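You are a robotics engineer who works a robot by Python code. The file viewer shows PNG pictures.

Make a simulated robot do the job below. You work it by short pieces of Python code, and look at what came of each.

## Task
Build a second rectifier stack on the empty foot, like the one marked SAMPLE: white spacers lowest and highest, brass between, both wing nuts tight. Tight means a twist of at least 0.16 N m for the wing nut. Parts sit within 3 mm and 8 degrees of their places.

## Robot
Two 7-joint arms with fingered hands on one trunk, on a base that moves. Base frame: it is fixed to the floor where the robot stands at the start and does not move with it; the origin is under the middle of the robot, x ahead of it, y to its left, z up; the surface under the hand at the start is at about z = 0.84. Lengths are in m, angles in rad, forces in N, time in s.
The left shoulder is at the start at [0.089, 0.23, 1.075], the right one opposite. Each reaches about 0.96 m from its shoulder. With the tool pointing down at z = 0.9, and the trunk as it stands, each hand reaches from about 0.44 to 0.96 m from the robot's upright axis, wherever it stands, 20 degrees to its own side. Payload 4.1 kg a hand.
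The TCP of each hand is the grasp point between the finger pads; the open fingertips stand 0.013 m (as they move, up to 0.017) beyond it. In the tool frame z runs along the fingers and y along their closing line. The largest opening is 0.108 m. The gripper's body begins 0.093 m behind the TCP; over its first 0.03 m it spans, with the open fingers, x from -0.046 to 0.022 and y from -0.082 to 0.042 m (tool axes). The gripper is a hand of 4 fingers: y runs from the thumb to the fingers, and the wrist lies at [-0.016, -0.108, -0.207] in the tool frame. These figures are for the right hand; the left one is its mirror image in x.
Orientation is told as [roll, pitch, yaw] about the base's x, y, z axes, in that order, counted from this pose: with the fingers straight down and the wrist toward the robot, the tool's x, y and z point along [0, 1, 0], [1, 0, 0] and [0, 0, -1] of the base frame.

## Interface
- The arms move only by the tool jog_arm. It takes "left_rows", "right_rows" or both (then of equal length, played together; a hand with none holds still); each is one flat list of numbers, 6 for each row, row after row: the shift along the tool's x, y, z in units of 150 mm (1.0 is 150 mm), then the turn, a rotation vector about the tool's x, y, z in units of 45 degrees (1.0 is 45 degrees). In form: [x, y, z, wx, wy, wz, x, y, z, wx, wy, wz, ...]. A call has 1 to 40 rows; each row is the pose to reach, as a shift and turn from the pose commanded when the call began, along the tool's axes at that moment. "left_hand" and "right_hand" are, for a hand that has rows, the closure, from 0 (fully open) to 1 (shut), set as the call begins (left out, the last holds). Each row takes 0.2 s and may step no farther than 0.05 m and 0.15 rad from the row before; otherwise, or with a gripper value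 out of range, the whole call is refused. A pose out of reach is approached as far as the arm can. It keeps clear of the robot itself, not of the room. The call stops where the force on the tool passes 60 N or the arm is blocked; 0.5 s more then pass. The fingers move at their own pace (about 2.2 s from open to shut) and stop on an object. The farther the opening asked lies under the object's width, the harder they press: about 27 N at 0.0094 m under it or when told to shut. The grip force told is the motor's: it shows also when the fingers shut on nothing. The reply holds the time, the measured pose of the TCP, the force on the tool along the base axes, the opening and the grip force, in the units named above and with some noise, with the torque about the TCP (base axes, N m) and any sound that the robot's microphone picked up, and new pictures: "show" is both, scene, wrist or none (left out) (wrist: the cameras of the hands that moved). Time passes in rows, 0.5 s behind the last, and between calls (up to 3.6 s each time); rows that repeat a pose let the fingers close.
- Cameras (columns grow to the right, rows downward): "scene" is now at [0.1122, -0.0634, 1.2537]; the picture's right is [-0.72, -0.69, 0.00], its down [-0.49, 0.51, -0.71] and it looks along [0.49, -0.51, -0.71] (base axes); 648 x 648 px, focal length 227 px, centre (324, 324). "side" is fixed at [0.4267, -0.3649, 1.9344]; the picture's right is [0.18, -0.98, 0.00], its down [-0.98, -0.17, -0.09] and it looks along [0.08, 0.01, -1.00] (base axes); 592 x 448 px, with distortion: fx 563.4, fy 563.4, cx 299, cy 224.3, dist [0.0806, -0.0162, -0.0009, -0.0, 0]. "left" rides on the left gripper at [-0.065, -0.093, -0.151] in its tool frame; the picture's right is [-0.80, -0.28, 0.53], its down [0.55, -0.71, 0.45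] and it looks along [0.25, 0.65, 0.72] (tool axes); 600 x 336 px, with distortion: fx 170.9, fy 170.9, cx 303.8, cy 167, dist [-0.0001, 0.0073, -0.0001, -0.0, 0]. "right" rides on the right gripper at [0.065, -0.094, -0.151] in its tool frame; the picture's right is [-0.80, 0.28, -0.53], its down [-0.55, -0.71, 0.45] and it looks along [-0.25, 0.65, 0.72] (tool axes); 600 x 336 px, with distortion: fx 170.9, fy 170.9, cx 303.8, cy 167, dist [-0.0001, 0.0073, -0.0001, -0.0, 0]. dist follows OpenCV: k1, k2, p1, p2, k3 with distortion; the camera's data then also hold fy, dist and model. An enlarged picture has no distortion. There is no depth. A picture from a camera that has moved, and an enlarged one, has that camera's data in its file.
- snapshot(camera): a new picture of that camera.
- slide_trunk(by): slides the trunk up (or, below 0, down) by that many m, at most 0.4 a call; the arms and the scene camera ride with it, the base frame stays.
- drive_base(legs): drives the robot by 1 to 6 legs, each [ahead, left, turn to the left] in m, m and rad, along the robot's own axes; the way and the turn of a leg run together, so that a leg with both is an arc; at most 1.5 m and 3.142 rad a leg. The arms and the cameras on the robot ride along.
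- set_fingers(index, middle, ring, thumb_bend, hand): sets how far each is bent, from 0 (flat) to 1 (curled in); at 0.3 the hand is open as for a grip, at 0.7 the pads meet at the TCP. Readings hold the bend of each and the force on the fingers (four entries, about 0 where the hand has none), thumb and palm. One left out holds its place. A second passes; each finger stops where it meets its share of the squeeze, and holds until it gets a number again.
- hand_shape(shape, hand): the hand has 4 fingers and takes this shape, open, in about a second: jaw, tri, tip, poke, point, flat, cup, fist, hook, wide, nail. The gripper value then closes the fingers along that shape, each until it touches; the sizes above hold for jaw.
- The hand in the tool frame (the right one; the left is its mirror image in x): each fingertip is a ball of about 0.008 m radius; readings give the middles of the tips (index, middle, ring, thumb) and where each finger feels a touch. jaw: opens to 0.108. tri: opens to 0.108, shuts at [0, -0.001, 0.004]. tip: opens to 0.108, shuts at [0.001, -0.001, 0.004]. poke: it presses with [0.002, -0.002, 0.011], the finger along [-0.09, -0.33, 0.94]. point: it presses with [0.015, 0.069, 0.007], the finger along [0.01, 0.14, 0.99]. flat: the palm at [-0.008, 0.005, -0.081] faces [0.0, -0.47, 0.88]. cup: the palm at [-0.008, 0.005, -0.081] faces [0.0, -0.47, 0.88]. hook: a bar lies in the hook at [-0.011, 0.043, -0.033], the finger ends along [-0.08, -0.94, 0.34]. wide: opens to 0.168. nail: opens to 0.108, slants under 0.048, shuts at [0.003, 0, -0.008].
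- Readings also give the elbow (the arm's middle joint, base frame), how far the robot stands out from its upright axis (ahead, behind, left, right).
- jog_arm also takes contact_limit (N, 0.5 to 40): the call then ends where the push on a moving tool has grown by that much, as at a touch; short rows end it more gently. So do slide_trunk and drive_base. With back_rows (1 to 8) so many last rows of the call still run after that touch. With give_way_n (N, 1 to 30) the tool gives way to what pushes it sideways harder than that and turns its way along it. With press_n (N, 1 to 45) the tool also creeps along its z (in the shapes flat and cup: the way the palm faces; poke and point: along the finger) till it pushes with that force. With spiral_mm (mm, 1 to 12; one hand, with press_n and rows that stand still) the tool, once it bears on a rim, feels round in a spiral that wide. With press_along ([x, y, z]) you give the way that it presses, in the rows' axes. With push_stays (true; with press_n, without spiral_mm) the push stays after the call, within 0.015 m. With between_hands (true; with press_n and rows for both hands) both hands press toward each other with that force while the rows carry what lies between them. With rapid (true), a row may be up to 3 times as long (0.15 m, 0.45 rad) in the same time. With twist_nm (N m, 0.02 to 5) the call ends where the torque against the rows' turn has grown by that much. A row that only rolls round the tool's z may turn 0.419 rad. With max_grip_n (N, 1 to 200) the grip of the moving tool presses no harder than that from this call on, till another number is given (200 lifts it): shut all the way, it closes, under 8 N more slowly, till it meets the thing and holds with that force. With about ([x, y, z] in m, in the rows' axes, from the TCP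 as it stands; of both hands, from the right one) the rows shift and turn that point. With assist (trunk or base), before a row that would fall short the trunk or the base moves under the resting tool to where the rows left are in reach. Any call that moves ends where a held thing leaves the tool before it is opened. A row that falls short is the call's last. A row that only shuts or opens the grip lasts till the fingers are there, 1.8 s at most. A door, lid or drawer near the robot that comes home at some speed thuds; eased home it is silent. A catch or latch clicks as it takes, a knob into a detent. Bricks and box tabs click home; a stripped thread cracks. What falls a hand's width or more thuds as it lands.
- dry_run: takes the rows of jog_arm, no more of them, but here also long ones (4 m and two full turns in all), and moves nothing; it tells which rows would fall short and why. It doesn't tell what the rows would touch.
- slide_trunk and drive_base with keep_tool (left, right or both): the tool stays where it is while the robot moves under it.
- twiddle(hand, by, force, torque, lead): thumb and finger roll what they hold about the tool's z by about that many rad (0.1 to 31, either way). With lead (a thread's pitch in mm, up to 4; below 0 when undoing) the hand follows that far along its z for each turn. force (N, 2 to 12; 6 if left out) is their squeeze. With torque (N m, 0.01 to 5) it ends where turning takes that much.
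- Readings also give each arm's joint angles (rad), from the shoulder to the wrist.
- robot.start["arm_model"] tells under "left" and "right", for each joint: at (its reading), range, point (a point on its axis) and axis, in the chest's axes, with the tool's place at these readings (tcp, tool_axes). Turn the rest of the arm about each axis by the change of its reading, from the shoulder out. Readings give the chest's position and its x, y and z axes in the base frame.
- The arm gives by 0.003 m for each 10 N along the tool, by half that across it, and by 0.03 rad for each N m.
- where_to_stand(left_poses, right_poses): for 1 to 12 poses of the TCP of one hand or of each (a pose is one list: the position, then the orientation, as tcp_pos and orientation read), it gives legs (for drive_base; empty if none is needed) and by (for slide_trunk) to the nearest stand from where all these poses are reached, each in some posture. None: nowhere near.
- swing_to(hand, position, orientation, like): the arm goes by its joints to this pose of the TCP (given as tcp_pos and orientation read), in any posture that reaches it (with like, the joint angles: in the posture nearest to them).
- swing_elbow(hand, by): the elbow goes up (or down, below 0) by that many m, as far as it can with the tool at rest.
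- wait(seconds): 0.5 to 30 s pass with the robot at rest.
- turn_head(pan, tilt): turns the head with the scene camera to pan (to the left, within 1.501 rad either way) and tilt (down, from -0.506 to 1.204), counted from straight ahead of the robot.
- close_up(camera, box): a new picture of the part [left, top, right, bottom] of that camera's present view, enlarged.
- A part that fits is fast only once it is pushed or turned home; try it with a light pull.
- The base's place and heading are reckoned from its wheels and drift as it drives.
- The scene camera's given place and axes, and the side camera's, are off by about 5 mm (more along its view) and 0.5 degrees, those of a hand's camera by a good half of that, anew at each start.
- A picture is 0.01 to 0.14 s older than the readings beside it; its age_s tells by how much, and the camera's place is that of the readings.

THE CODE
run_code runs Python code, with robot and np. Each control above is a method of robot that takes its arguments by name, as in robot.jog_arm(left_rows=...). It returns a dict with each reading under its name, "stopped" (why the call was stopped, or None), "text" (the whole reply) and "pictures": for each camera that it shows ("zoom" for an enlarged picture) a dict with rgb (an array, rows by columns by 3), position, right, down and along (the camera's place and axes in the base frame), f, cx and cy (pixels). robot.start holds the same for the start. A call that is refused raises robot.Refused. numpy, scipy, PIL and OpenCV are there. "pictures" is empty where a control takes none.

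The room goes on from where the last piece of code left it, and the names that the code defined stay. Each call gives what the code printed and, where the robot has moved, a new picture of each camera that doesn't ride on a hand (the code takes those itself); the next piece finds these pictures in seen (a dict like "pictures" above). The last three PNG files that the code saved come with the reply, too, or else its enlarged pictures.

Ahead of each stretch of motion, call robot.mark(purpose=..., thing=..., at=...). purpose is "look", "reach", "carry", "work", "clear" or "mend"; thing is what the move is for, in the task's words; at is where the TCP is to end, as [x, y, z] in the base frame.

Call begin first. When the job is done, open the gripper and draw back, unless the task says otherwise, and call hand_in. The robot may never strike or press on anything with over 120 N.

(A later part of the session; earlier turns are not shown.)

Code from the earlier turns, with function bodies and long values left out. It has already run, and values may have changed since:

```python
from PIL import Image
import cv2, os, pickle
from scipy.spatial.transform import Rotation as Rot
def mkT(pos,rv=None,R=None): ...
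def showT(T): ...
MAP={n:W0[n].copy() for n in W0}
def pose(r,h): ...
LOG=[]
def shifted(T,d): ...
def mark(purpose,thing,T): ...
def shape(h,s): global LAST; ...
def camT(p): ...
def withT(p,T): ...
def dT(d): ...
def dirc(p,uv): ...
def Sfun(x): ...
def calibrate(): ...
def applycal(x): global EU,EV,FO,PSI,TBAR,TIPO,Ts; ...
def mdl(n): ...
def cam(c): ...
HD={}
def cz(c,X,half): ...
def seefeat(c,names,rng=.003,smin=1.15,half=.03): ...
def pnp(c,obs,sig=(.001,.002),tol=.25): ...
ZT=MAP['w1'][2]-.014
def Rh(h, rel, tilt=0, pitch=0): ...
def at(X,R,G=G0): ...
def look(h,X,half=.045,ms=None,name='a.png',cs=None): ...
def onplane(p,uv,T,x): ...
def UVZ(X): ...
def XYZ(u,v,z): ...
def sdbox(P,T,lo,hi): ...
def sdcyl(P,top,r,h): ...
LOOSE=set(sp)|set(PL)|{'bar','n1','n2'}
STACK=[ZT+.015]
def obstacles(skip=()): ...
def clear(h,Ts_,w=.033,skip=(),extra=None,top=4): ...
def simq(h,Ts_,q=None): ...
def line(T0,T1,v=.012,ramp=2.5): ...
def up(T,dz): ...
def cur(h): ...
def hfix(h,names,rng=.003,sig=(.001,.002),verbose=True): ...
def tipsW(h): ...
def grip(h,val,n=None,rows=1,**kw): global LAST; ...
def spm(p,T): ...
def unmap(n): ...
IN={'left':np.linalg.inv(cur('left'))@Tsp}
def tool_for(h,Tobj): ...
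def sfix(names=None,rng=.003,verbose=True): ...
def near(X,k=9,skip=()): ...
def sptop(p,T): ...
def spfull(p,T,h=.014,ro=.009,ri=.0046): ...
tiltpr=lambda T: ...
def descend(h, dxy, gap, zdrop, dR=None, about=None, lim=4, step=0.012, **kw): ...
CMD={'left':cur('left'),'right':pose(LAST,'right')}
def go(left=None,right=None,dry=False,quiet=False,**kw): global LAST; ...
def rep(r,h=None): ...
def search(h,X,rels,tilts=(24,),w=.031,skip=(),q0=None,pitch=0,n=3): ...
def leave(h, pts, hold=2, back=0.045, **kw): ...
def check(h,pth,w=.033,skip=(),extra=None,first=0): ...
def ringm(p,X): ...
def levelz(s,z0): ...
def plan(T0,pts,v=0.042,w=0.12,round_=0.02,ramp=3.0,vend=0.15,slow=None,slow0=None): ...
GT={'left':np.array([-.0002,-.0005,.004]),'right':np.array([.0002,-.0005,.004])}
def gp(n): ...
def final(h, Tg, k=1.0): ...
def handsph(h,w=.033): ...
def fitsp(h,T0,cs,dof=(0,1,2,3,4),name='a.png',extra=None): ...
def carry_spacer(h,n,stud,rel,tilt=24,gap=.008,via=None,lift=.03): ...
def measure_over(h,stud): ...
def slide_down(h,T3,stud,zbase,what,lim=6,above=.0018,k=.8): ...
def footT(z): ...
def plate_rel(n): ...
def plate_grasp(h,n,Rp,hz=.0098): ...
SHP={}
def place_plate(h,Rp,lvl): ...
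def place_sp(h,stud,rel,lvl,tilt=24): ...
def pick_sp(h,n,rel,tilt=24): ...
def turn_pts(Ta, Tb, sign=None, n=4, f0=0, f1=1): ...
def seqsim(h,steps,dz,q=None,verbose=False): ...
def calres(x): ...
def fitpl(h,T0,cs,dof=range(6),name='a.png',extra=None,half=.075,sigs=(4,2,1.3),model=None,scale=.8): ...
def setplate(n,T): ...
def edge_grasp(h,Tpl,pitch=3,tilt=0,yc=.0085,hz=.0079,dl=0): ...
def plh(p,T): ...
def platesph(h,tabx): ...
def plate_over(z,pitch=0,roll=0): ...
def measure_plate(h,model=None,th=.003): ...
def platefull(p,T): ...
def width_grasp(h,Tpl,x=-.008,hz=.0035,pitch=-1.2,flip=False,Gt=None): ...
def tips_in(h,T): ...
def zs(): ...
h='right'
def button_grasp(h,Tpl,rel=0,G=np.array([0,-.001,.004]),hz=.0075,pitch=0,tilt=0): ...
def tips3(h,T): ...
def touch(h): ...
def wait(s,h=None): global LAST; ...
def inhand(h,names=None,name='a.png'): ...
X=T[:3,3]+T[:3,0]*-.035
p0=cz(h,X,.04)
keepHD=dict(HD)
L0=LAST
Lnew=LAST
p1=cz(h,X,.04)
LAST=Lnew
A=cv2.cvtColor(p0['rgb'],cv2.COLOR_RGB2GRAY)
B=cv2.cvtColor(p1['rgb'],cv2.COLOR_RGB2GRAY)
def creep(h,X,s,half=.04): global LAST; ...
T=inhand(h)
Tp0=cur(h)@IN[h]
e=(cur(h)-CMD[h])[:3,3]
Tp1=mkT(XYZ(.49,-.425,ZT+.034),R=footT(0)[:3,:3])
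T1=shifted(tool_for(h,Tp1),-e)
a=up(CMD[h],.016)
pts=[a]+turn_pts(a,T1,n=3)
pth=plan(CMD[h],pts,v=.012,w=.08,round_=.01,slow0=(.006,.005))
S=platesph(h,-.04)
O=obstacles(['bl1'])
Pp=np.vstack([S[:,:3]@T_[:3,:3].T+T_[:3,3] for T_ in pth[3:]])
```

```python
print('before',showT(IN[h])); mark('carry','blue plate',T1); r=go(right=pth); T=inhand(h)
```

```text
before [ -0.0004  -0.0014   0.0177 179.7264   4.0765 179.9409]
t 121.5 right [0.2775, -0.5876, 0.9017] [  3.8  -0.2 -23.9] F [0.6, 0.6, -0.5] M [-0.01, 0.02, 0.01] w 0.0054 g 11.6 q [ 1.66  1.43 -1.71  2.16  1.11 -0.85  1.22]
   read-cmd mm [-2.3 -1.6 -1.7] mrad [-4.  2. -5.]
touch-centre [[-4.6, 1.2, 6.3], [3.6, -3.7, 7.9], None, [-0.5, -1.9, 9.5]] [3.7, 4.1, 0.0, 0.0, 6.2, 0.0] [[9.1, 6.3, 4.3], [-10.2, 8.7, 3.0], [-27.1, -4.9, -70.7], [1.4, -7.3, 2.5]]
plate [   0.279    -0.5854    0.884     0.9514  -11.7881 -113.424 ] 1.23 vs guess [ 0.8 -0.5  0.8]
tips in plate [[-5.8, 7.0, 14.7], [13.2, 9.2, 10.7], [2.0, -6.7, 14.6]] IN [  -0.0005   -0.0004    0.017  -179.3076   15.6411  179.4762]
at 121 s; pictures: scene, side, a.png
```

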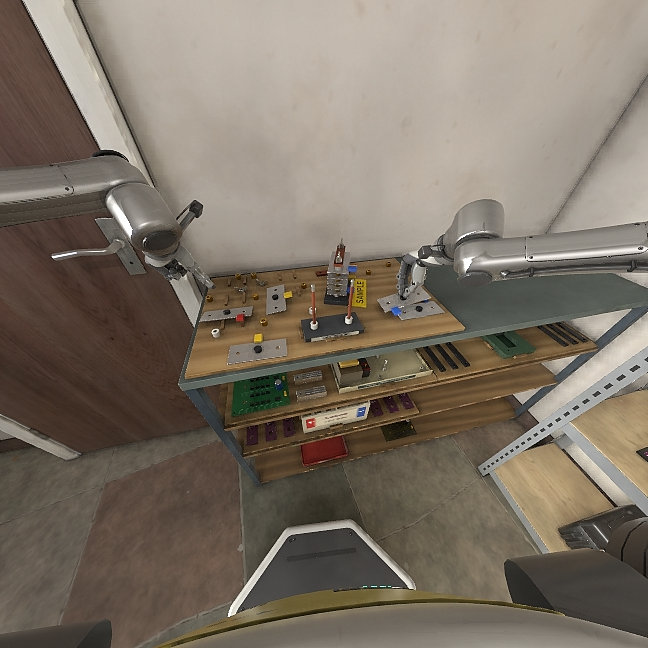

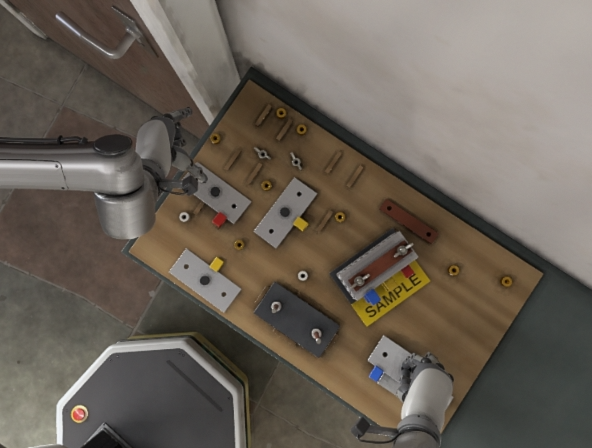

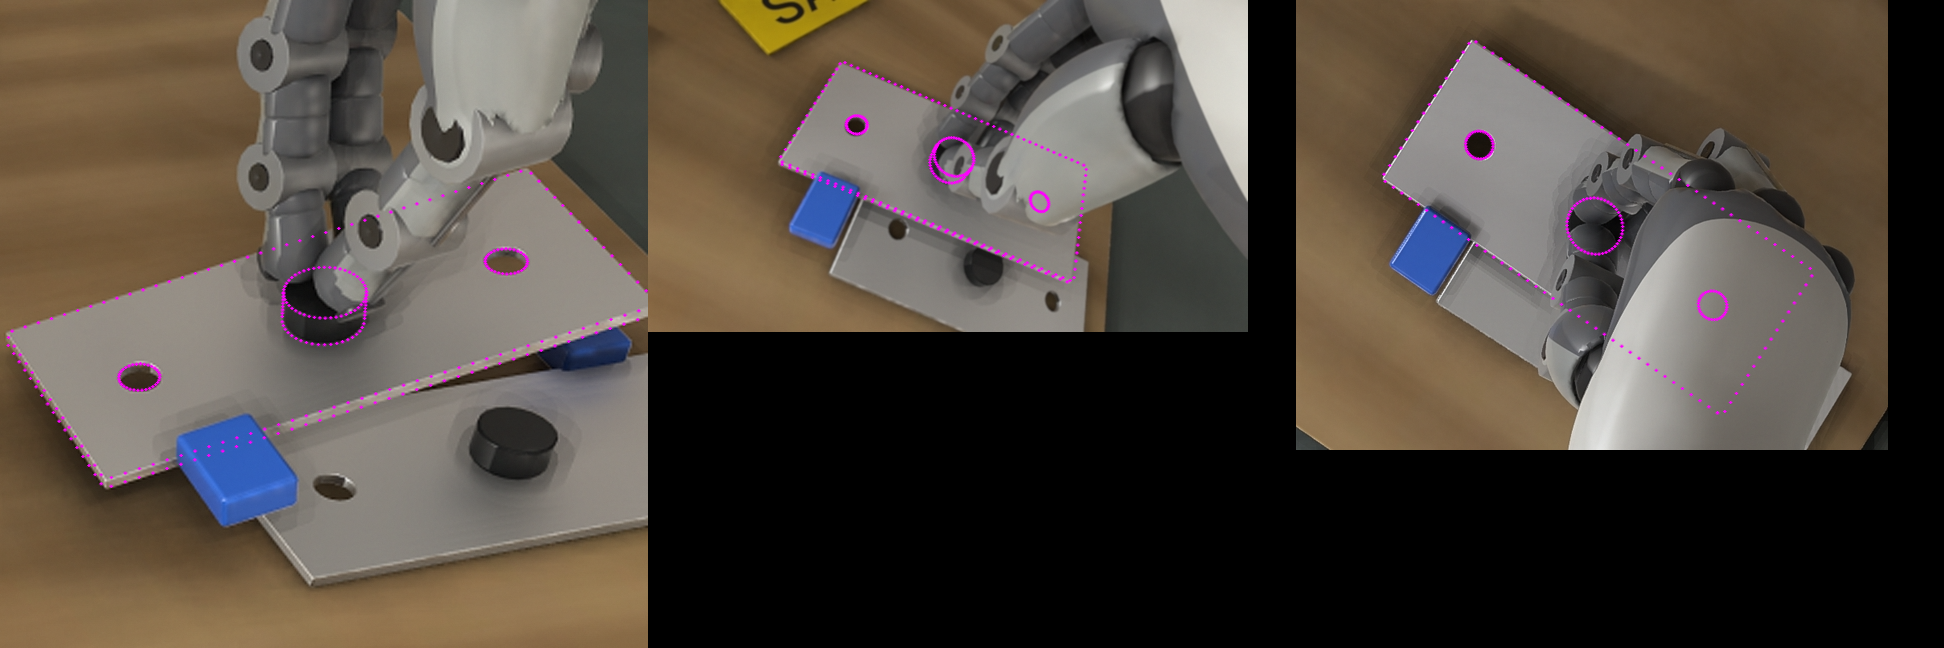

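```python
e=(cur(h)-CMD[h])[:3,3]
Tp1=mkT(XYZ(.47,-.385,ZT+.05),R=footT(0)[:3,:3]); T1=shifted(tool_for(h,Tp1),-e)
pth=plan(CMD[h],[T1],v=.01,w=.05); print(len(pth),simq(h,pth)[1])
print('before',showT(IN[h])); mark('carry','blue plate',T1); r=go(right=pth); T=inhand(h)
```

```text
8 q [ 1.65  1.48 -1.67  2.23  1.23 -0.74  1.28] margin 0.29(j4) err 0.0000 dq 0.02 elb [ 0.09 -0.66  1.18]
before [  -0.0005   -0.0004    0.017  -179.3076   15.6411  179.4762]
t 123.6 right [0.2759, -0.546, 0.9184] [ 15.6   1.1 -23.9] F [-0.5, 0.6, -1.0] M [0.0, 0.0, -0.01] w 0.0063 g 12.2 q [ 1.65  1.48 -1.66  2.22  1.25 -0.74  1.26]
   read-cmd mm [-0.  -1.  -0.5] mrad [2. 5. 4.]
touch-centre [[-3.8, 1.9, 7.0], [3.7, -1.9, 8.1], None, [-1.1, -1.6, 10.0]] [3.8, 4.3, 0.0, 0.1, 6.0, 0.0] [[9.1, 6.3, 4.3], [-9.1, 7.7, 2.5], [-27.1, -4.9, -70.7], [0.9, -7.1, 1.2]]
plate [   0.2757   -0.5405    0.9013   -1.931     0.4926 -112.7761] 1.19 vs guess [-0.3  0.8  0.5]
tips in plate [[-5.2, 7.2, 14.4], [12.8, 8.3, 11.4], [3.2, -6.3, 15.1]] IN [  0.0002  -0.001    0.0167 178.9695  15.255  178.8624]
at 124 s; pictures: scene, side, a.png
```

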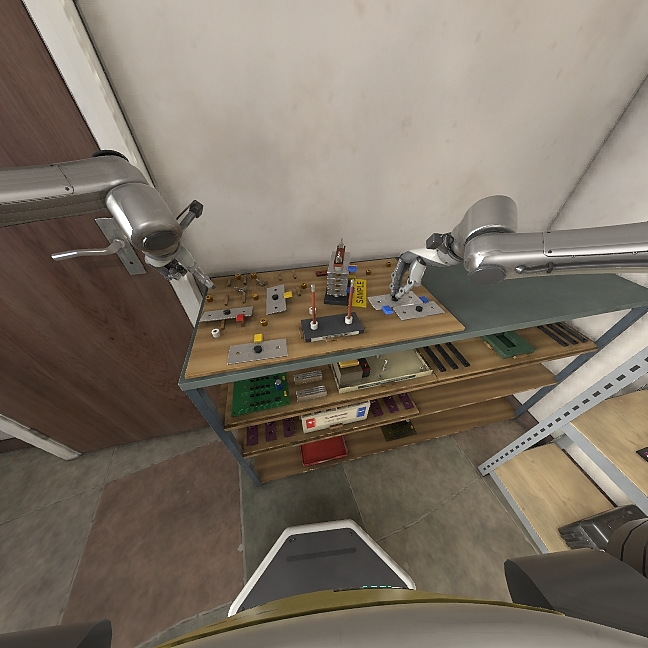

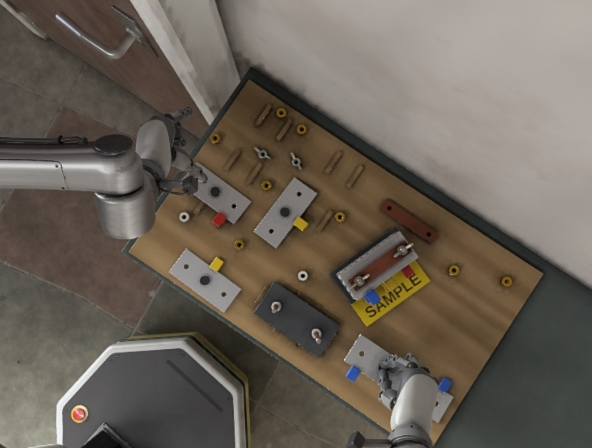

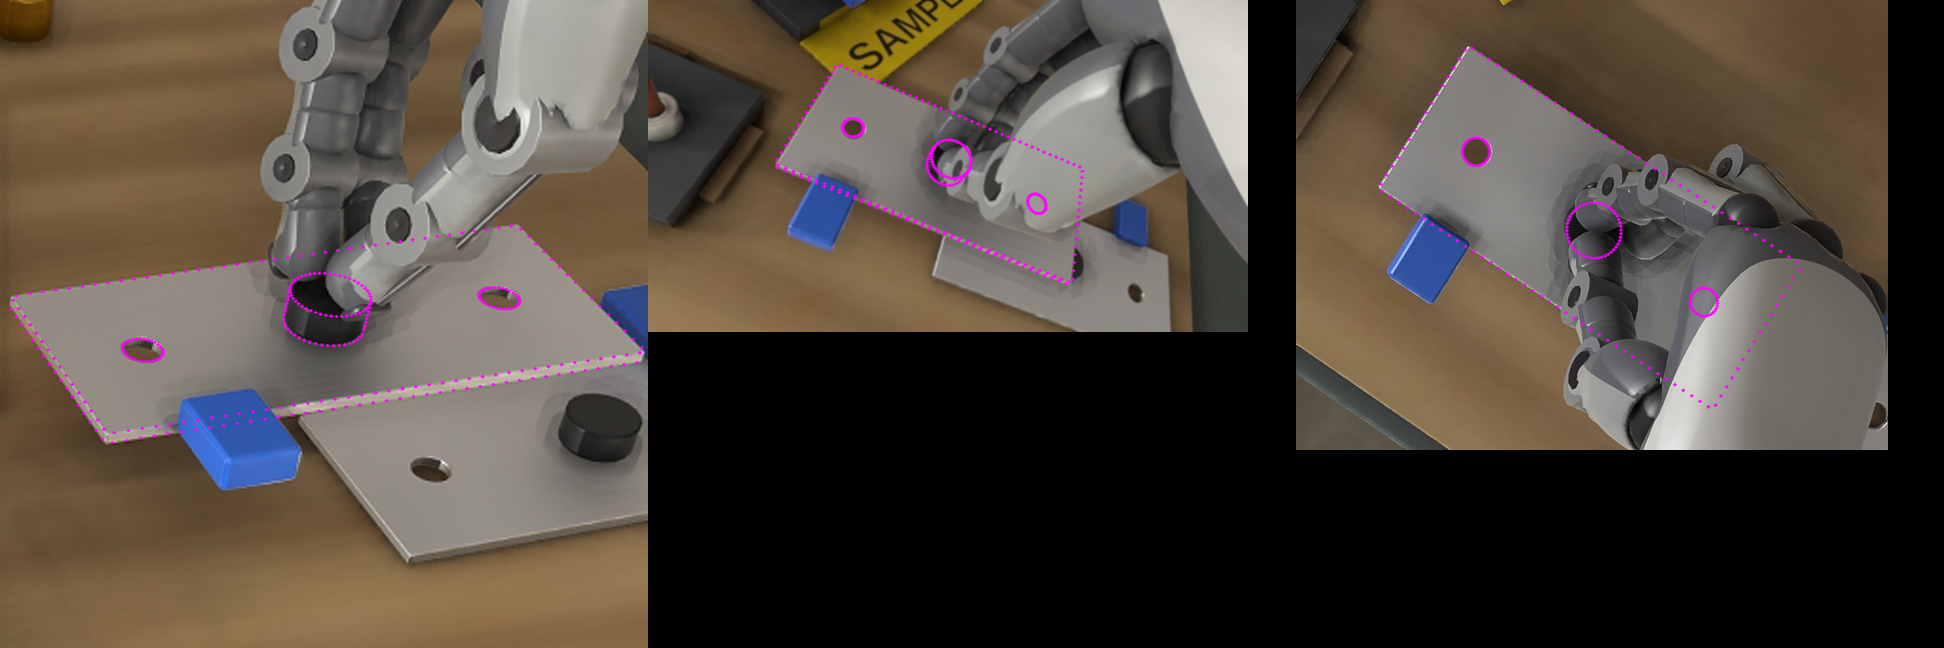

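```python
e=(cur(h)-CMD[h])[:3,3]; zs_=(MAP['sL'][2]+MAP['sR'][2])/2; print(zs_)
Tp1=plate_over(zs_+.003+.008); T1=shifted(tool_for(h,Tp1),-e)
a=mkT(CMD[h][:3,3]+[0,0,.085]+.08*(T1-CMD[h])[:3,3]*[1,1,0],R=T1[:3,:3]); b=up(T1,.016); b[:2,3]=CMD[h][:2,3]+.35*(T1-CMD[h])[:2,3]
pth=plan(CMD[h],[a,b,up(T1,.014),T1],v=.022,w=.06,round_=.02,slow=(.012,.007))
check(h,pth,w=.018,skip=['bl1'],extra=platesph(h,-.04))
for i,T_ in enumerate(pth): print(i,np.round(UVZ((T_@IN[h])[:3,3])[0],3))
```

```text
0.9881825169134558
right 17 q [ 1.91  1.2  -1.55  2.32  1.27 -1.02  1.69] margin 0.20(j4) err 0.0000 dq 0.06 elb [ 0.17 -0.58  1.24]
    [('sL', (9.0, 32)), ('sR', (9.0, 32)), ('bl2', (44.5, 0)), ('foot', (51.6, 0)), ('sample', (52.3, 6))]
0 [ 0.47  -0.383  0.908]
1 [ 0.47  -0.381  0.92 ]
2 [ 0.47  -0.378  0.938]
3 [ 0.469 -0.375  0.959]
4 [ 0.469 -0.37   0.98 ]
5 [ 0.467 -0.357  0.996]
6 [ 0.465 -0.339  1.007]
7 [ 0.463 -0.32   1.015]
8 [ 0.461 -0.299  1.016]
9 [ 0.459 -0.278  1.016]
10 [ 0.456 -0.257  1.016]
11 [ 0.454 -0.238  1.015]
12 [ 0.453 -0.225  1.015]
13 [ 0.451 -0.215  1.012]
14 [ 0.451 -0.211  1.007]
15 [ 0.451 -0.209  1.002]
16 [ 0.451 -0.209  1.001]
at 124 s; pictures: none, as the robot has not moved
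```

```python
print('before',showT(IN[h])); mark('carry','blue plate',T1); r=go(right=pth); touch(h); T=measure_plate(h,platefull); print(showT(IN[h]))
```

```text
before [  0.0002  -0.001    0.0167 178.9695  15.255  178.8624]
t 127.5 right [0.3271, -0.3771, 1.0143] [ 15.5  -0.6 -24.5] F [0.2, -0.9, -0.6] M [-0.01, 0.0, 0.03] w 0.0058 g 11.9 q [ 1.91  1.2  -1.56  2.31  1.27 -1.01  1.68]
   read-cmd mm [-1.  -0.4 -2.5] mrad [4. 1. 4.]
touch-centre [[-4.6, 1.8, 7.5], [2.5, -2.9, 8.8], None, [-0.7, -1.3, 8.0]] [3.7, 3.8, 0.0, 0.0, 5.9, 0.1] [[9.1, 6.3, 4.3], [-9.1, 7.7, 2.5], [-27.1, -4.9, -70.7], [0.4, -7.2, 3.0]]
right true-read mm [-0.3 -0.3  0.9] rot mrad [ 0.4 -0.1 -1. ] ['hy2a', 'hy1a', 'b6', 'dy2', 'dy1', 'b5', 'hbl2b', 'hy2b', 'hy1b']
true-cmd [-1.3 -0.7 -1.6] [3.7, 3.8, 0.0, 0.0, 5.9, 0.1] [0.0091, 0.0063, 0.0043] [0.0004, -0.0072, 0.003]
plate [   0.3283   -0.3732    0.9975    1.7628   -1.2509 -114.251 ] 1.27 vs guess [ 0.4 -0.3 -1.6]
sL hole bottom - stud, u v z mm [ 0.8 -0.7  5.3]
sR hole bottom - stud, u v z mm [-0.2 -0.6  7.3]
rel foot rpy [ 1.76 -1.25 -0.62]
[  -0.0004   -0.0006    0.0183 -178.8906   16.6918  179.7593]
at 127 s; pictures: scene, side, a.png
```

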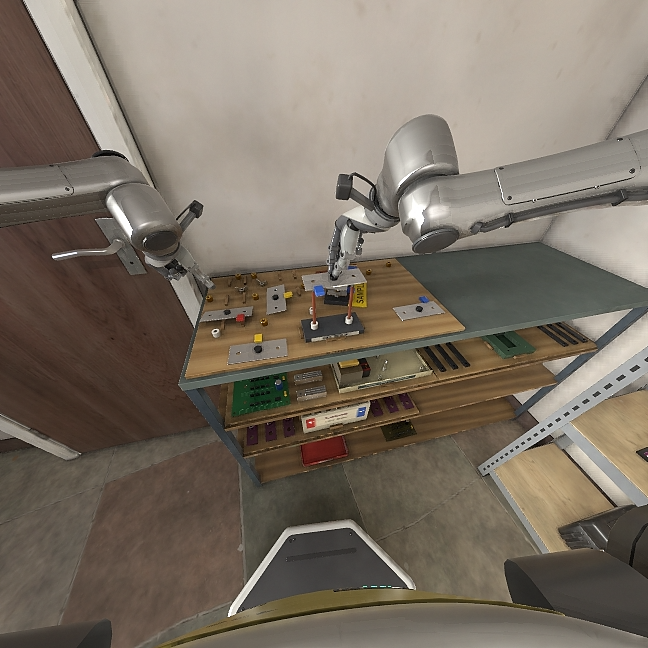

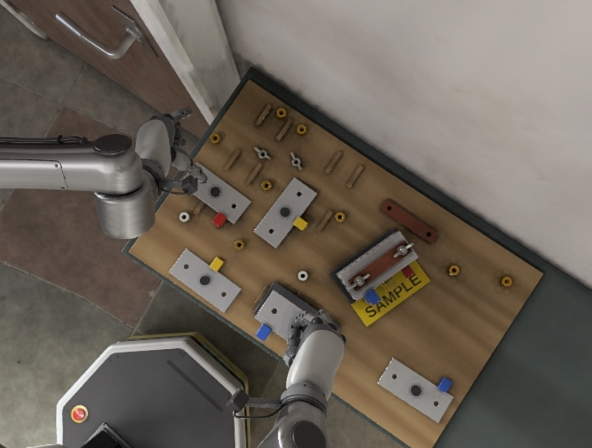

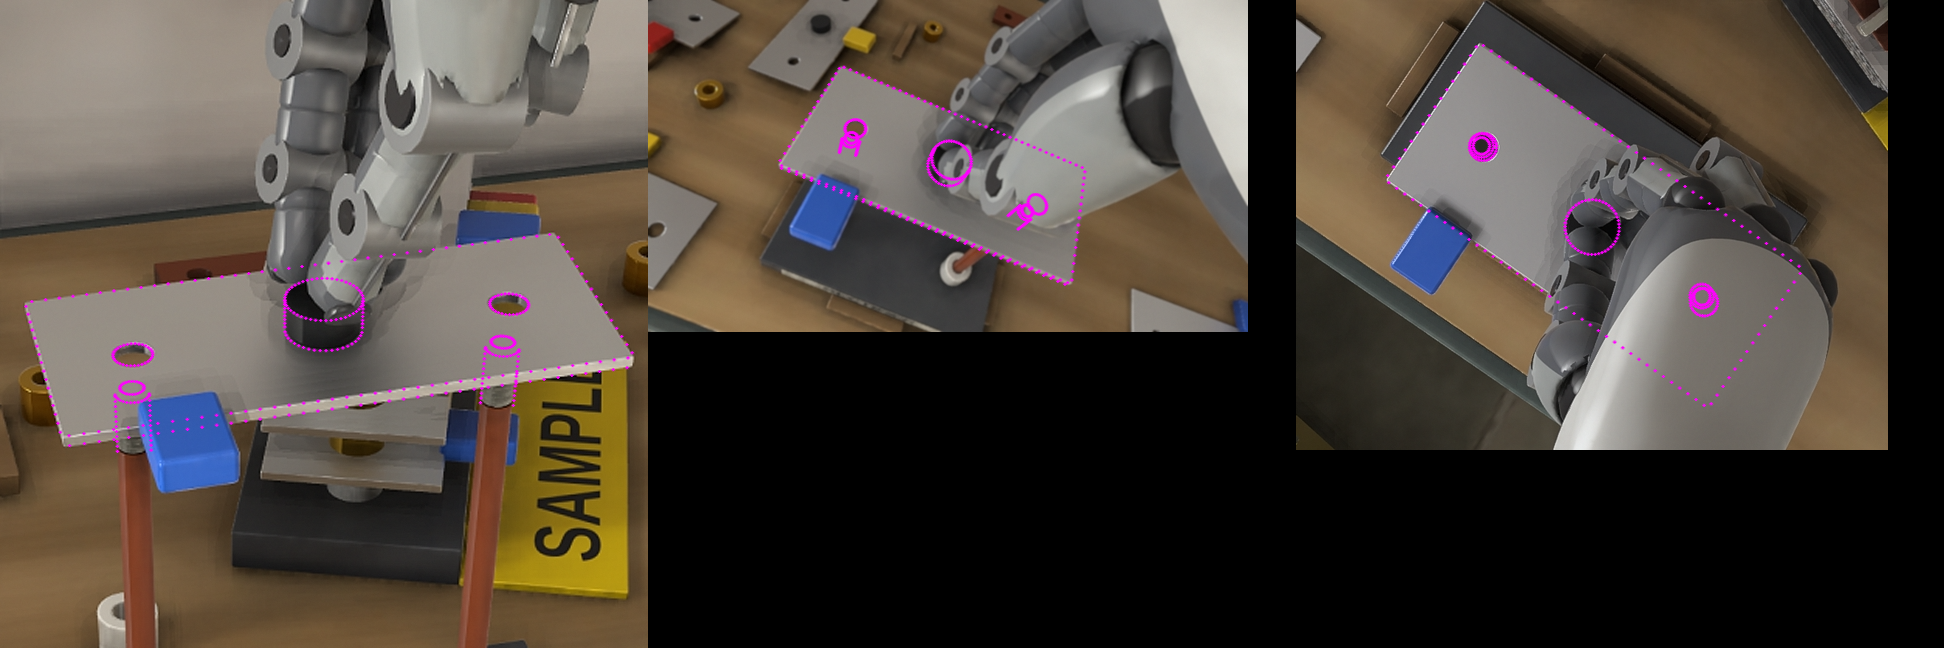

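```python
def thread_plate(h,T,depth=.013,th=.003,lim=4,k=1.0):
    zs_=(MAP['sL'][2]+MAP['sR'][2])/2; gap=T[2,3]-th-zs_
    Tw=plate_over(T[2,3]); Tw[:3,3]+=Tw[:3,2]*0
    D=Tw@np.linalg.inv(T)                      # correction of the held plate
    T1=D@cur(h); T1=mkT(T1[:3,3]-(cur(h)-CMD[h])[:3,3],R=D[:3,:3]@CMD[h][:3,:3])
    zs=[min(.001,gap*.2),gap*.6,gap,gap+.003,gap+.007,gap+depth]
    return [up(T1,-z) for z in zs]
pth=thread_plate(h,T); mark('carry','blue plate',pth[-1]); r=go(right=pth,contact_limit=4); touch(h); T=measure_plate(h,platefull); print(showT(IN[h]))
```

```text
t 129.2 right [0.3276, -0.3774, 0.9958] [ 16.6   1.2 -24. ] F [0.3, 0.6, -0.6] M [0.0, 0.03, -0.01] w 0.0058 g 12.1 q [ 1.87  1.19 -1.56  2.31  1.26 -0.99  1.68]
   read-cmd mm [-0.9 -0.7 -1.6] mrad [2. 2. 2.]
touch-centre [[-4.0, 0.9, 7.7], [3.0, -3.5, 7.7], None, [-0.7, -1.4, 7.7]] [3.8, 3.4, 0.1, 0.0, 6.2, 0.0] [[9.1, 6.3, 4.3], [-9.1, 7.7, 2.5], [-27.1, -4.9, -70.7], [0.4, -7.2, 3.0]]
right true-read mm [ 0.3  0.3 -0.6] rot mrad [-1.6 -0.4 -0.4] ['hy2a', 'hy1a', 'b6', 'dy2', 'dy1', 'b5', 'hy2b', 'hy1b']
true-cmd [-0.5 -0.4 -2.2] [3.8, 3.4, 0.1, 0.0, 6.2, 0.0] [0.0091, 0.0063, 0.0043] [0.0004, -0.0072, 0.003]
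plate [   0.3294   -0.3724    0.9773   -0.1983    0.1874 -113.6707] 1.14 vs guess [ 0.4 -0.1 -0.3]
sL hole bottom - stud, u v z mm [  1.    0.6 -13.7]
sR hole bottom - stud, u v z mm [  0.9   0.6 -14. ]
rel foot rpy [-0.2   0.19 -0.04]
[  -0.0004   -0.0002    0.0185 -179.0031   16.3575  179.6495]
at 129 s; pictures: scene, side, a.png
```

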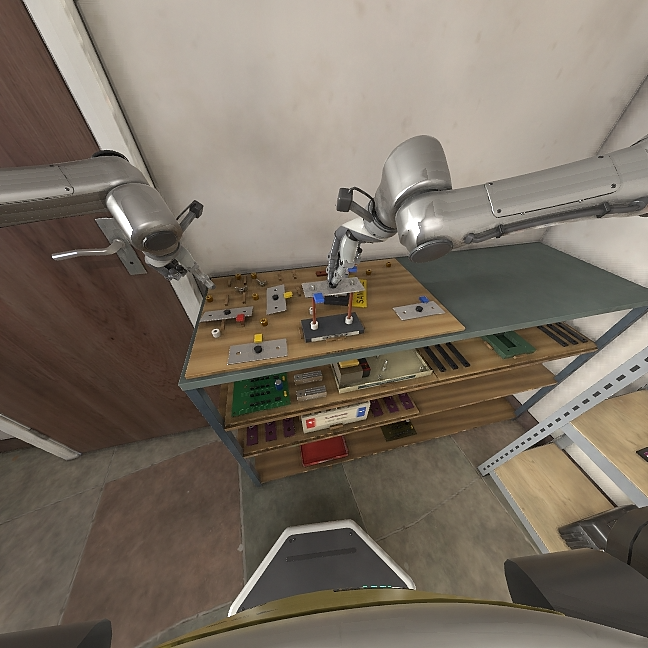

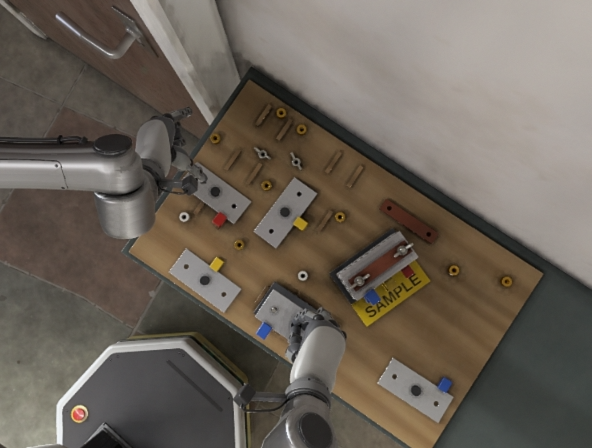

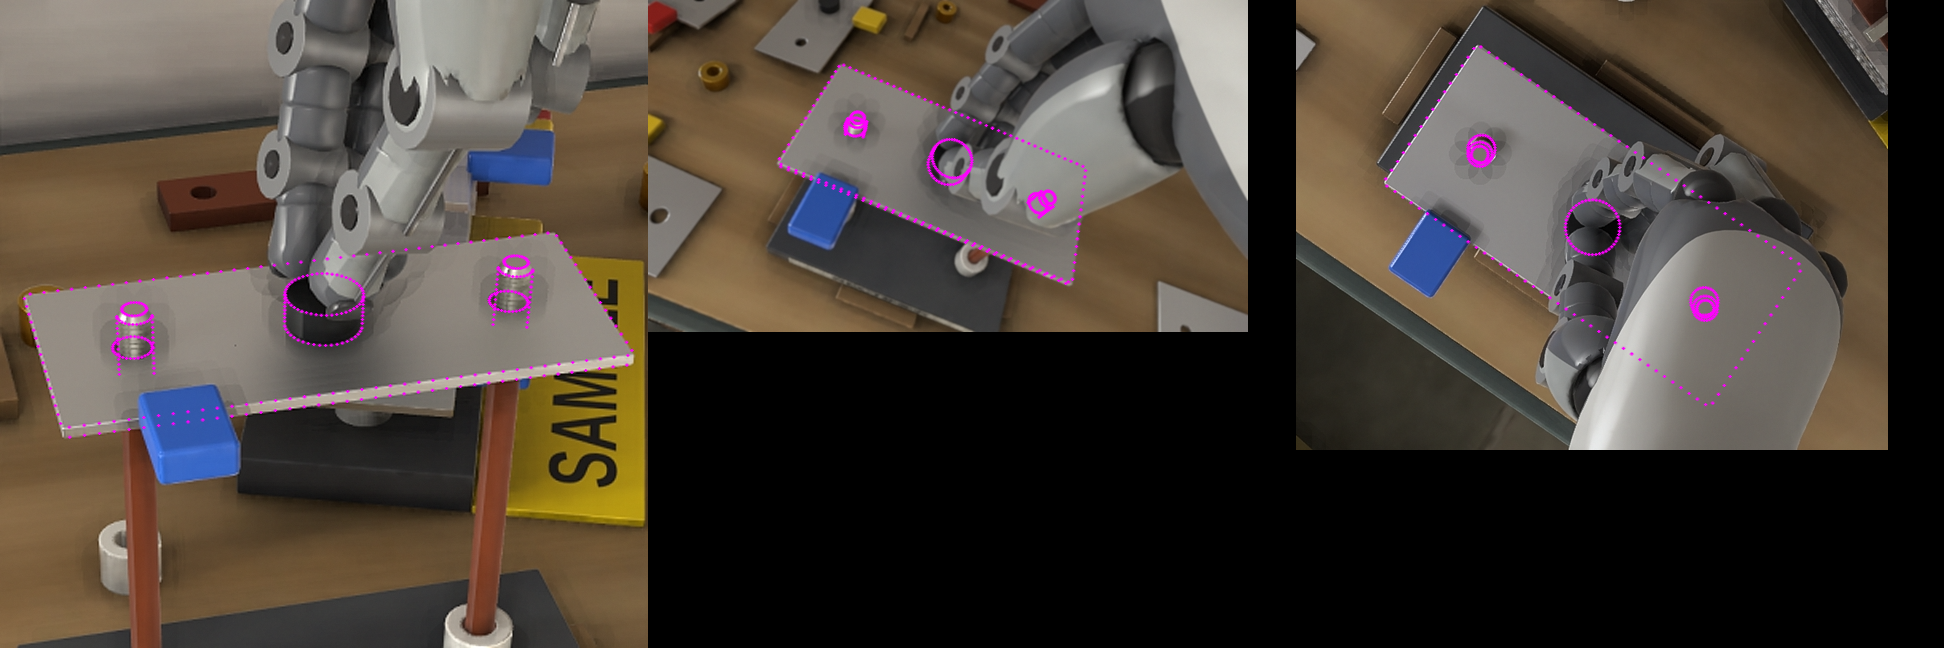

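```python
piv=T[:3,3]+[0,0,.007]; ax=footT(0)[:3,1]
def lean(Tt,piv,ax,deg):
    R=Rot.from_rotvec(ax*np.radians(deg)).as_matrix(); return mkT(piv+R@(Tt[:3,3]-piv),R=R@Tt[:3,:3])
for dg in(0,-8,-16,-20,-24):
    Tl=lean(cur(h),piv,ax,dg); print(dg,np.round(Tl[:3,2],2),[(d,clear(h,[up(Tl,-d/1e3)],.012,['bl1'],top=1)[0]) for d in(20,40,50,60,70,80,90,96)])
```

```text
0 [ 0.1   0.27 -0.96] [(20, ('sR', (10.0, 0))), (40, ('sR', (-10.0, 0))), (50, ('sR', (-12.6, 0))), (60, ('sR', (-12.6, 0))), (70, ('sR', (-12.6, 0))), (80, ('sR', (-12.6, 0))), (90, ('sR', (-12.6, 0))), (96, ('sR', (-12.6, 0)))]
-8 [ 0.04  0.14 -0.99] [(20, ('sR', (16.1, 0))), (40, ('sR', (-3.0, 0))), (50, ('sR', (-5.6, 0))), (60, ('sR', (-5.6, 0))), (70, ('sR', (-5.6, 0))), (80, ('sR', (-5.6, 0))), (90, ('sR', (-5.6, 0))), (96, ('sR', (-8.0, 0)))]
-16 [-0.01  0.02 -1.  ] [(20, ('sR', (22.5, 0))), (40, ('sR', (5.4, 0))), (50, ('sR', (1.6, 0))), (60, ('sR', (1.6, 0))), (70, ('sR', (1.6, 0))), (80, ('sR', (1.6, 0))), (90, ('sR', (1.6, 0))), (96, ('sR', (0.5, 0)))]
-20 [-0.04 -0.05 -1.  ] [(20, ('sR', (25.8, 0))), (40, ('sR', (9.6, 0))), (50, ('sR', (5.5, 0))), (60, ('sR', (5.4, 0))), (70, ('sR', (5.4, 0))), (80, ('sR', (5.4, 0))), (90, ('sR', (5.4, 0))), (96, ('sR', (5.4, 0)))]
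-24 [-0.07 -0.11 -0.99] [(20, ('sR', (29.2, 0))), (40, ('sR', (13.7, 0))), (50, ('sR', (9.6, 0))), (60, ('sR', (9.3, 0))), (70, ('sR', (9.3, 0))), (80, ('sR', (9.3, 0))), (90, ('sR', (9.3, 0))), (96, ('sR', (9.3, 0)))]
at 129 s; pictures: none, as the robot has not moved
```

```python
e=(cur(h)-CMD[h])[:3,3]; C0=shifted(CMD[h],XYZ(-.0007,-.0005,0)-XYZ(0,0,0)); pv=piv-e
seat=STACK[0]+.014+.003; D=T[2,3]-seat-.001
ds=[.003,.008,.014,.021,.029,.038,.048,.058,.068,.078,.086,D-.003,D]; an=[-2,-6,-10,-14,-17.5,-20,-21]+[-21]*6
pth=[up(lean(C0,pv,ax,a),-d) for d,a in zip(ds,an)]
print(simq(h,pth)[1],clear(h,pth,.012,['bl1']))
mark('carry','blue plate',pth[-1]); r=go(right=pth,contact_limit=5); touch(h); T=measure_plate(h,platefull); print(showT(IN[h]))
```

```text
q [ 1.86  0.95 -1.73  2.32  1.06 -1.26  1.77] margin 0.20(j4) err 0.0000 dq 0.06 elb [ 0.24 -0.52  1.21] [('sR', (6.5, 7)), ('sL', (16.5, 12)), ('foot', (25.5, 12)), ('table', (40.5, 12))]
t 134.1 right [0.3276, -0.3721, 0.9031] [ -4.4   1.  -24.2] F [-0.7, -0.4, 0.2] M [0.0, 0.03, 0.0] w 0.0001 g 4.5 q [ 1.86  0.94 -1.74  2.31  1.06 -1.25  1.76]
  STOPPED stopped in row 13 (right hand): the held thing left the tool; the commanded pose is now the measured one
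   read-cmd mm [0. 0. 0.] mrad [0. 0. 0.]
touch-centre [None, None, None, None] [0.1, 0.0, 0.0, 0.0, 0.0, 0.1] [[8.4, 4.3, 4.5], [-9.1, 6.7, 4.2], [-27.1, -8.5, -60.3], [1.5, -7.1, 3.3]]
right true-read mm [ 0.9 -0.5 -0.9] rot mrad [-2.9  0.4  1. ] ['w3', 'hy2a', 'hy1a', 'b6', 'dy2', 'dy1', 'b5', 'hy1b']
true-cmd [ 0.9 -0.5 -0.9] [0.1, 0.0, 0.0, 0.0, 0.0, 0.1] [0.0084, 0.0043, 0.0045] [0.0015, -0.0071, 0.0033]
plate [   0.3278   -0.3728    0.8807    0.3384   -0.141  -113.8943] 1.26 vs guess [ 0.5  1.3 -3. ]
sL hole bottom - stud, u v z mm [  -0.2   -0.5 -110.5]
sR hole bottom - stud, u v z mm [  -0.6   -0.5 -110.3]
rel foot rpy [ 0.34 -0.14 -0.26]
[   0.0012   -0.0002    0.0215 -178.555    -4.2898  179.5077]
at 134 s; pictures: scene, side, a.png
```

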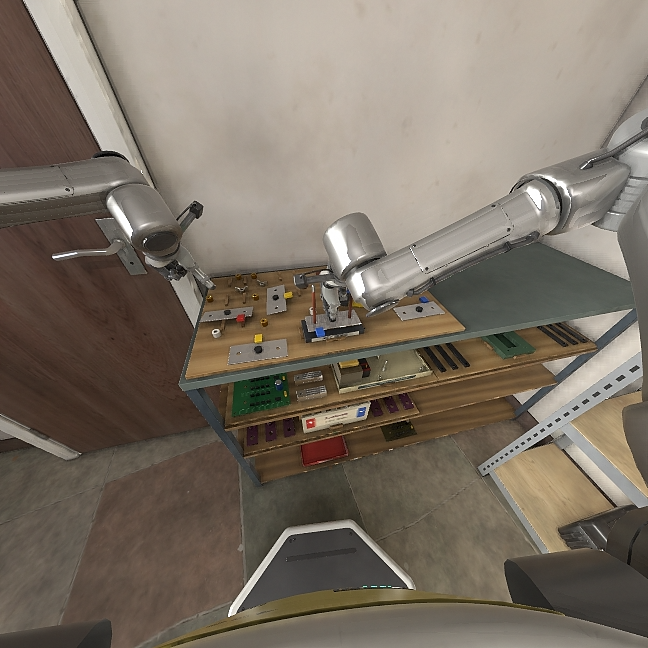

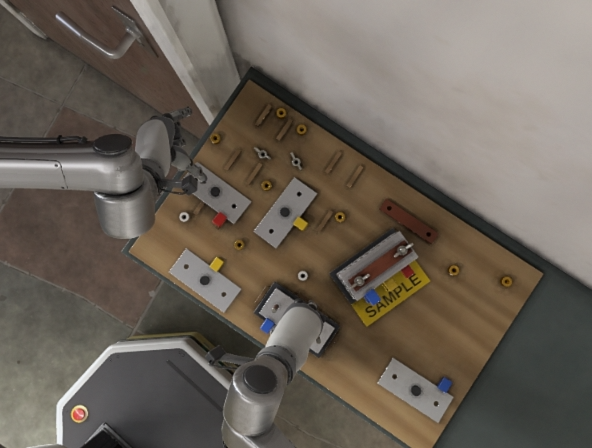

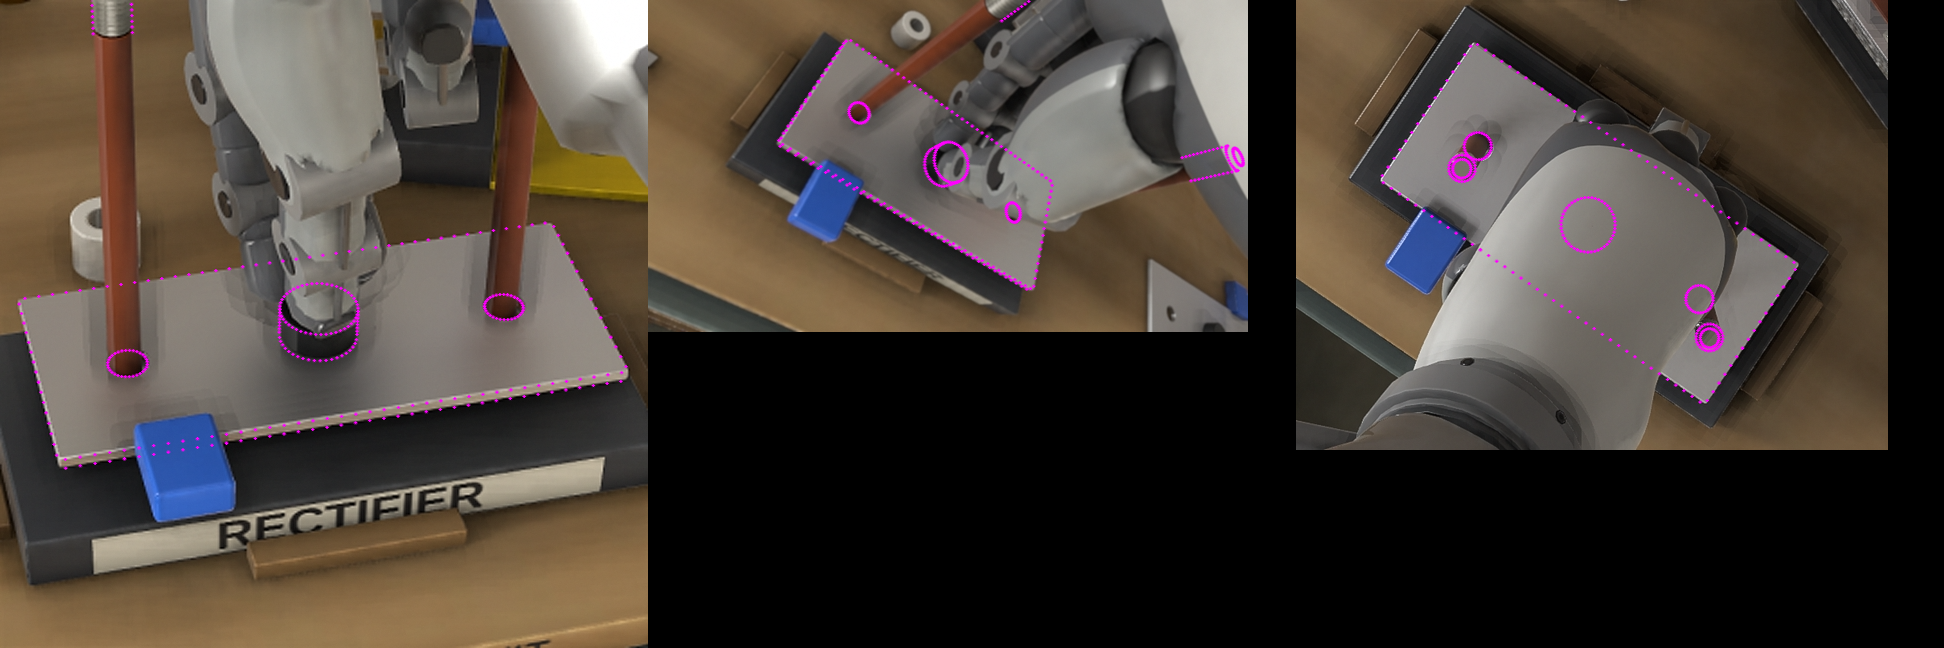

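```python
STACK.append(0.8809); unmap('bl1'); SHP.pop('right',None); print(STACK,LOOSE)
for n in ['b3','b4','b5','b6','b7','b8','b1','b2','w1','w3']: print(n,UVZ(MAP[n])[0])
def gsp(h,n,rel,tilt=24,pitch=0): return at(gp(n),Rh(h,rel,tilt,pitch),GT[h])
SHP['right']='tip'
for n in('b7','b8','b5'):
    for rel in(-30,-15,0,15,30,50):
        Tg=gsp('right',n,rel); print(n,rel,clear('right',[Tg,up(Tg,.03),up(Tg,.1)],.033,[n],top=3)[1:],simq('right',plan(up(CMD['right'],.14),[up(Tg,.14),Tg]))[1])
```

```text
[np.float64(0.8640844467074258), 0.8809] {'b5', 'red', 'bl2', 'w3', 'y2', 'bar', 'y1', 'b8', 'b2', 'b7', 'n2', 'n1', 'b3', 'b1', 'b6', 'w1', 'b4'}
b3 [0.6496 0.1151 0.864 ]
b4 [ 0.6291 -0.0185  0.864 ]
b5 [ 0.6577 -0.1699  0.864 ]
b6 [ 0.5054 -0.0398  0.864 ]
b7 [ 0.6938 -0.4044  0.864 ]
b8 [ 0.7312 -0.4969  0.864 ]
b1 [0.7625 0.0377 0.864 ]
b2 [ 0.7579 -0.0133  0.864 ]
w1 [0.4906 0.0775 0.864 ]
w3 [ 0.5247 -0.1735  0.864 ]
b7 -30 [('b8', (39.6, 0)), ('sample', (52.6, 1))] q [ 1.54  1.01 -1.7   1.53  1.06 -0.71  1.75] margin 0.30(j4) err 0.0000 dq 0.38 elb [ 0.24 -0.57  1.12]
b7 -15 [('b8', (33.7, 0)), ('sample', (59.3, 0))] q [ 1.53  1.01 -1.66  1.44  1.37 -0.57  1.24] margin 0.30(j4) err 0.0000 dq 0.38 elb [ 0.24 -0.57  1.12]
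b7 0 [('b8', (34.2, 0)), ('bar', (53.0, 0))] q [ 1.49  0.96 -1.51  1.27  1.81 -0.64  0.57] margin 0.31(j4) err 0.0000 dq 0.38 elb [ 0.25 -0.56  1.1 ]
b7 15 [('b8', (40.5, 0)), ('bar', (46.4, 0))] q [ 1.45  0.86 -1.34  0.98  2.08 -0.88  0.  ] margin 0.31(j4) err 0.0000 dq 0.38 elb [ 0.27 -0.53  1.08]
b7 30 [('bar', (39.6, 0)), ('b8', (44.0, 0))] q [ 1.43  0.52 -0.56  0.34  1.58 -1.39 -0.51] margin 0.09(j4) err 0.0198 dq 0.91 elb [ 0.32 -0.43  1.06]
b7 50 [('bar', (29.4, 0)), ('wall', (37.1, 0))] q [ 1.37  0.55 -0.51  0.53  1.59 -1.61 -0.65] margin 0.31(j4) err 0.0516 dq 0.50 elb [ 0.31 -0.45  1.04]
b8 -30 [('wall', (40.5, 0)), ('b7', (64.8, 0))] q [ 1.52  0.97 -1.68  1.21  1.39 -0.61  1.31] margin 0.30(j4) err 0.0000 dq 0.38 elb [ 0.25 -0.56  1.11]
b8 -15 [('wall', (33.2, 0)), ('b7', (70.6, 0))] q [ 1.48  0.92 -1.53  1.02  1.79 -0.65  0.65] margin 0.30(j4) err 0.0000 dq 0.38 elb [ 0.26 -0.55  1.09]
b8 0 [('wall', (28.3, 0)), ('b7', (76.9, 0))] q [ 1.46  0.76 -1.32  0.58  2.08 -0.93 -0.02] margin 0.30(j4) err 0.0000 dq 0.51 elb [ 0.29 -0.5   1.07]
b8 15 [('wall', (26.3, 0)), ('b7', (83.3, 0))] q [ 1.47  0.56 -0.62  0.17  1.59 -1.28 -0.46] margin 0.13(j4) err 0.0420 dq 0.50 elb [ 0.32 -0.44  1.07]
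b8 30 [('wall', (12.8, 0)), ('b7', (82.5, 0))] q [ 1.37  0.63 -0.56  0.44  1.58 -1.41 -0.52] margin 0.30(j4) err 0.0649 dq 0.54 elb [ 0.3  -0.48  1.05]
b8 50 [('table', (1.0, 0)), ('b7', (73.7, 0))] q [ 1.36  0.64 -0.51  0.49  1.59 -1.58 -0.75] margin 0.31(j4) err 0.1028 dq 0.50 elb [ 0.3  -0.48  1.04]
b5 -30 [('ribs', (-2.3, 0)), ('table', (1.0, 0))] q [ 1.66  0.7  -1.72  1.69  0.89 -1.    2.21] margin 0.31(j4) err 0.0000 dq 0.38 elb [ 0.3  -0.46  1.13]
b5 -15 [('table', (1.0, 0)), ('ribs', (3.6, 0))] q [ 1.61  0.75 -1.66  1.66  0.94 -0.81  1.89] margin 0.31(j4) err 0.0000 dq 0.38 elb [ 0.3  -0.49  1.12]
b5 0 [('table', (1.0, 0)), ('ribs', (10.0, 0))] q [ 1.59  0.77 -1.62  1.6   1.16 -0.64  1.47] margin 0.31(j4) err 0.0000 dq 0.38 elb [ 0.29 -0.49  1.11]
b5 15 [('table', (1.0, 0)), ('ribs', (16.4, 0))] q [ 1.58  0.75 -1.54  1.47  1.57 -0.6   0.86] margin 0.31(j4) err 0.0000 dq 0.38 elb [ 0.3  -0.49  1.11]
b5 30 [('table', (1.0, 0)), ('ribs', (13.2, 0))] q [ 1.52  0.67 -1.37  1.26  1.92 -0.78  0.26] margin 0.31(j4) err 0.0000 dq 0.39 elb [ 0.31 -0.47  1.09]
b5 50 [('table', (1.0, 0)), ('ribs', (6.9, 0))] q [ 1.52  0.48 -1.19  0.82  2.13 -1.16 -0.34] margin 0.31(j4) err 0.0000 dq 0.39 elb [ 0.33 -0.4   1.07]
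at 134 s; pictures: none, as the robot has not moved
```

```python
TgR=gsp('right','b7',-15); TgL=gsp('left','b3',50)
T0=CMD['right']; a=up(T0,.115); HR=up(TgR,.065)
mid=mkT(XYZ(.50,-.36,1.035),R=turn_pts(a,HR,n=2)[0][:3,:3]); b=up(TgR,.125); b[:3,3]+=XYZ(-.02,-.0,0)-XYZ(0,0,0)
pR=plan(T0,[a,mid,b,HR],v=.04,round_=.025,slow0=(.01,.02),slow=(.02,.02))
check('right',pR,w=.03,skip=['stack']); print(clear('right',[HR],.108))
pL=plan(CMD['left'],[up(TgL,.07),up(TgL,.03)],v=.012,round_=.02); check('left',pL,w=.06,skip=[]); print(clear('left',[TgL],.033,['b3']))
print(len(pR),len(pL))
```

```text
right 16 q [ 1.63  1.04 -1.63  1.44  1.5  -0.67  1.15] margin 0.19(j4) err 0.0000 dq 0.15 elb [ 0.23 -0.57  1.15]
    [('sR', (6.3, 0)), ('sL', (20.5, 0)), ('foot', (34.3, 0)), ('table', (49.3, 0)), ('sample', (52.6, 9))]
[('wall', (40.0, 0)), ('sample', (46.2, 0)), ('table', (66.0, 0)), ('b7', (71.9, 0))]
left 10 q [ 1.58  1.16 -1.46  1.66 -2.1   1.32 -1.06] margin 0.59(j6) err 0.0000 dq 0.03 elb [0.32 0.37 1.15]
    [('door', (8.8, 18)), ('ribs', (27.5, 18)), ('b3', (30.1, 18)), ('table', (31.0, 18)), ('red', (39.9, 18))]
[('table', (1.0, 0)), ('door', (17.7, 0)), ('ribs', (19.0, 0)), ('red', (25.2, 0))]
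16 10
at 134 s; pictures: none, as the robot has not moved
```

```python
pL=plan(CMD['left'],[up(TgL,.07),up(TgL,.03)],v=.007,round_=.02); print(len(pL))
print([clear('left',[T_],max(.033,.108-.0098*i),top=1)[0] for i,T_ in enumerate(pL)][::2])
mark('reach','brass spacer',TgL); r=go(left=pL,right=pR,left_hand=.70,right_hand=.72)
r=shape('right','tip'); SHP.pop('right',None)
sfix(verbose=False); hfix('left',near(MAP['b3'],10),.003); print(np.round((cur('left')-CMD['left'])[:3,3]*1e3,1))
look('left',MAP['b3'],.04,ms=lambda p:[spfull(p,mkT(MAP['b3'],[0,0,0]))])
```

```text
14
[('door', (28.3, 0)), ('door', (25.5, 0)), ('door', (19.6, 0)), ('door', (15.6, 0)), ('door', (18.0, 0)), ('door', (17.7, 0)), ('door', (17.7, 0))]
t 138.3 left [0.6409, -0.1518, 0.8916] [-24.1   0.2  26.6] F [0.9, -0.1, 1.4] M [0.0, -0.04, 0.02] w 0.0326 g 0.0 q [ 1.57  1.16 -1.46  1.66 -2.11  1.31 -1.06]
   read-cmd mm [-0.   1.3 -1.7] mrad [-2.  2.  4.]
t 138.3 right [0.4719, -0.65, 0.9272] [ 23.9   0.1 -38.8] F [0.6, -0.5, -0.4] M [-0.03, -0.02, 0.01] w 0.0295 g 0.0 q [ 1.61  1.03 -1.6   1.43  1.48 -0.68  1.15]
   read-cmd mm [-0.9  0.3 -1.1] mrad [-0.  3. -3.]
right tip [0.31, 0.91, 0.95, 0.31] [[0.0012, 0.0589, 0.0041], [-0.0102, -0.0037, -0.0468], [-0.0271, -0.0085, -0.0603], [-0.0076, -0.0601, 0.0018]] 0.1037
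left true-read mm [ 0.4 -0.6 -0.5] rot mrad [ 0.2 -0.3 -1.1] ['b3', 'hreda', 'b4', 'b1', 'b2']
[ 0.4  0.7 -2.1]
at 139 s; pictures: scene, side, a.png
```

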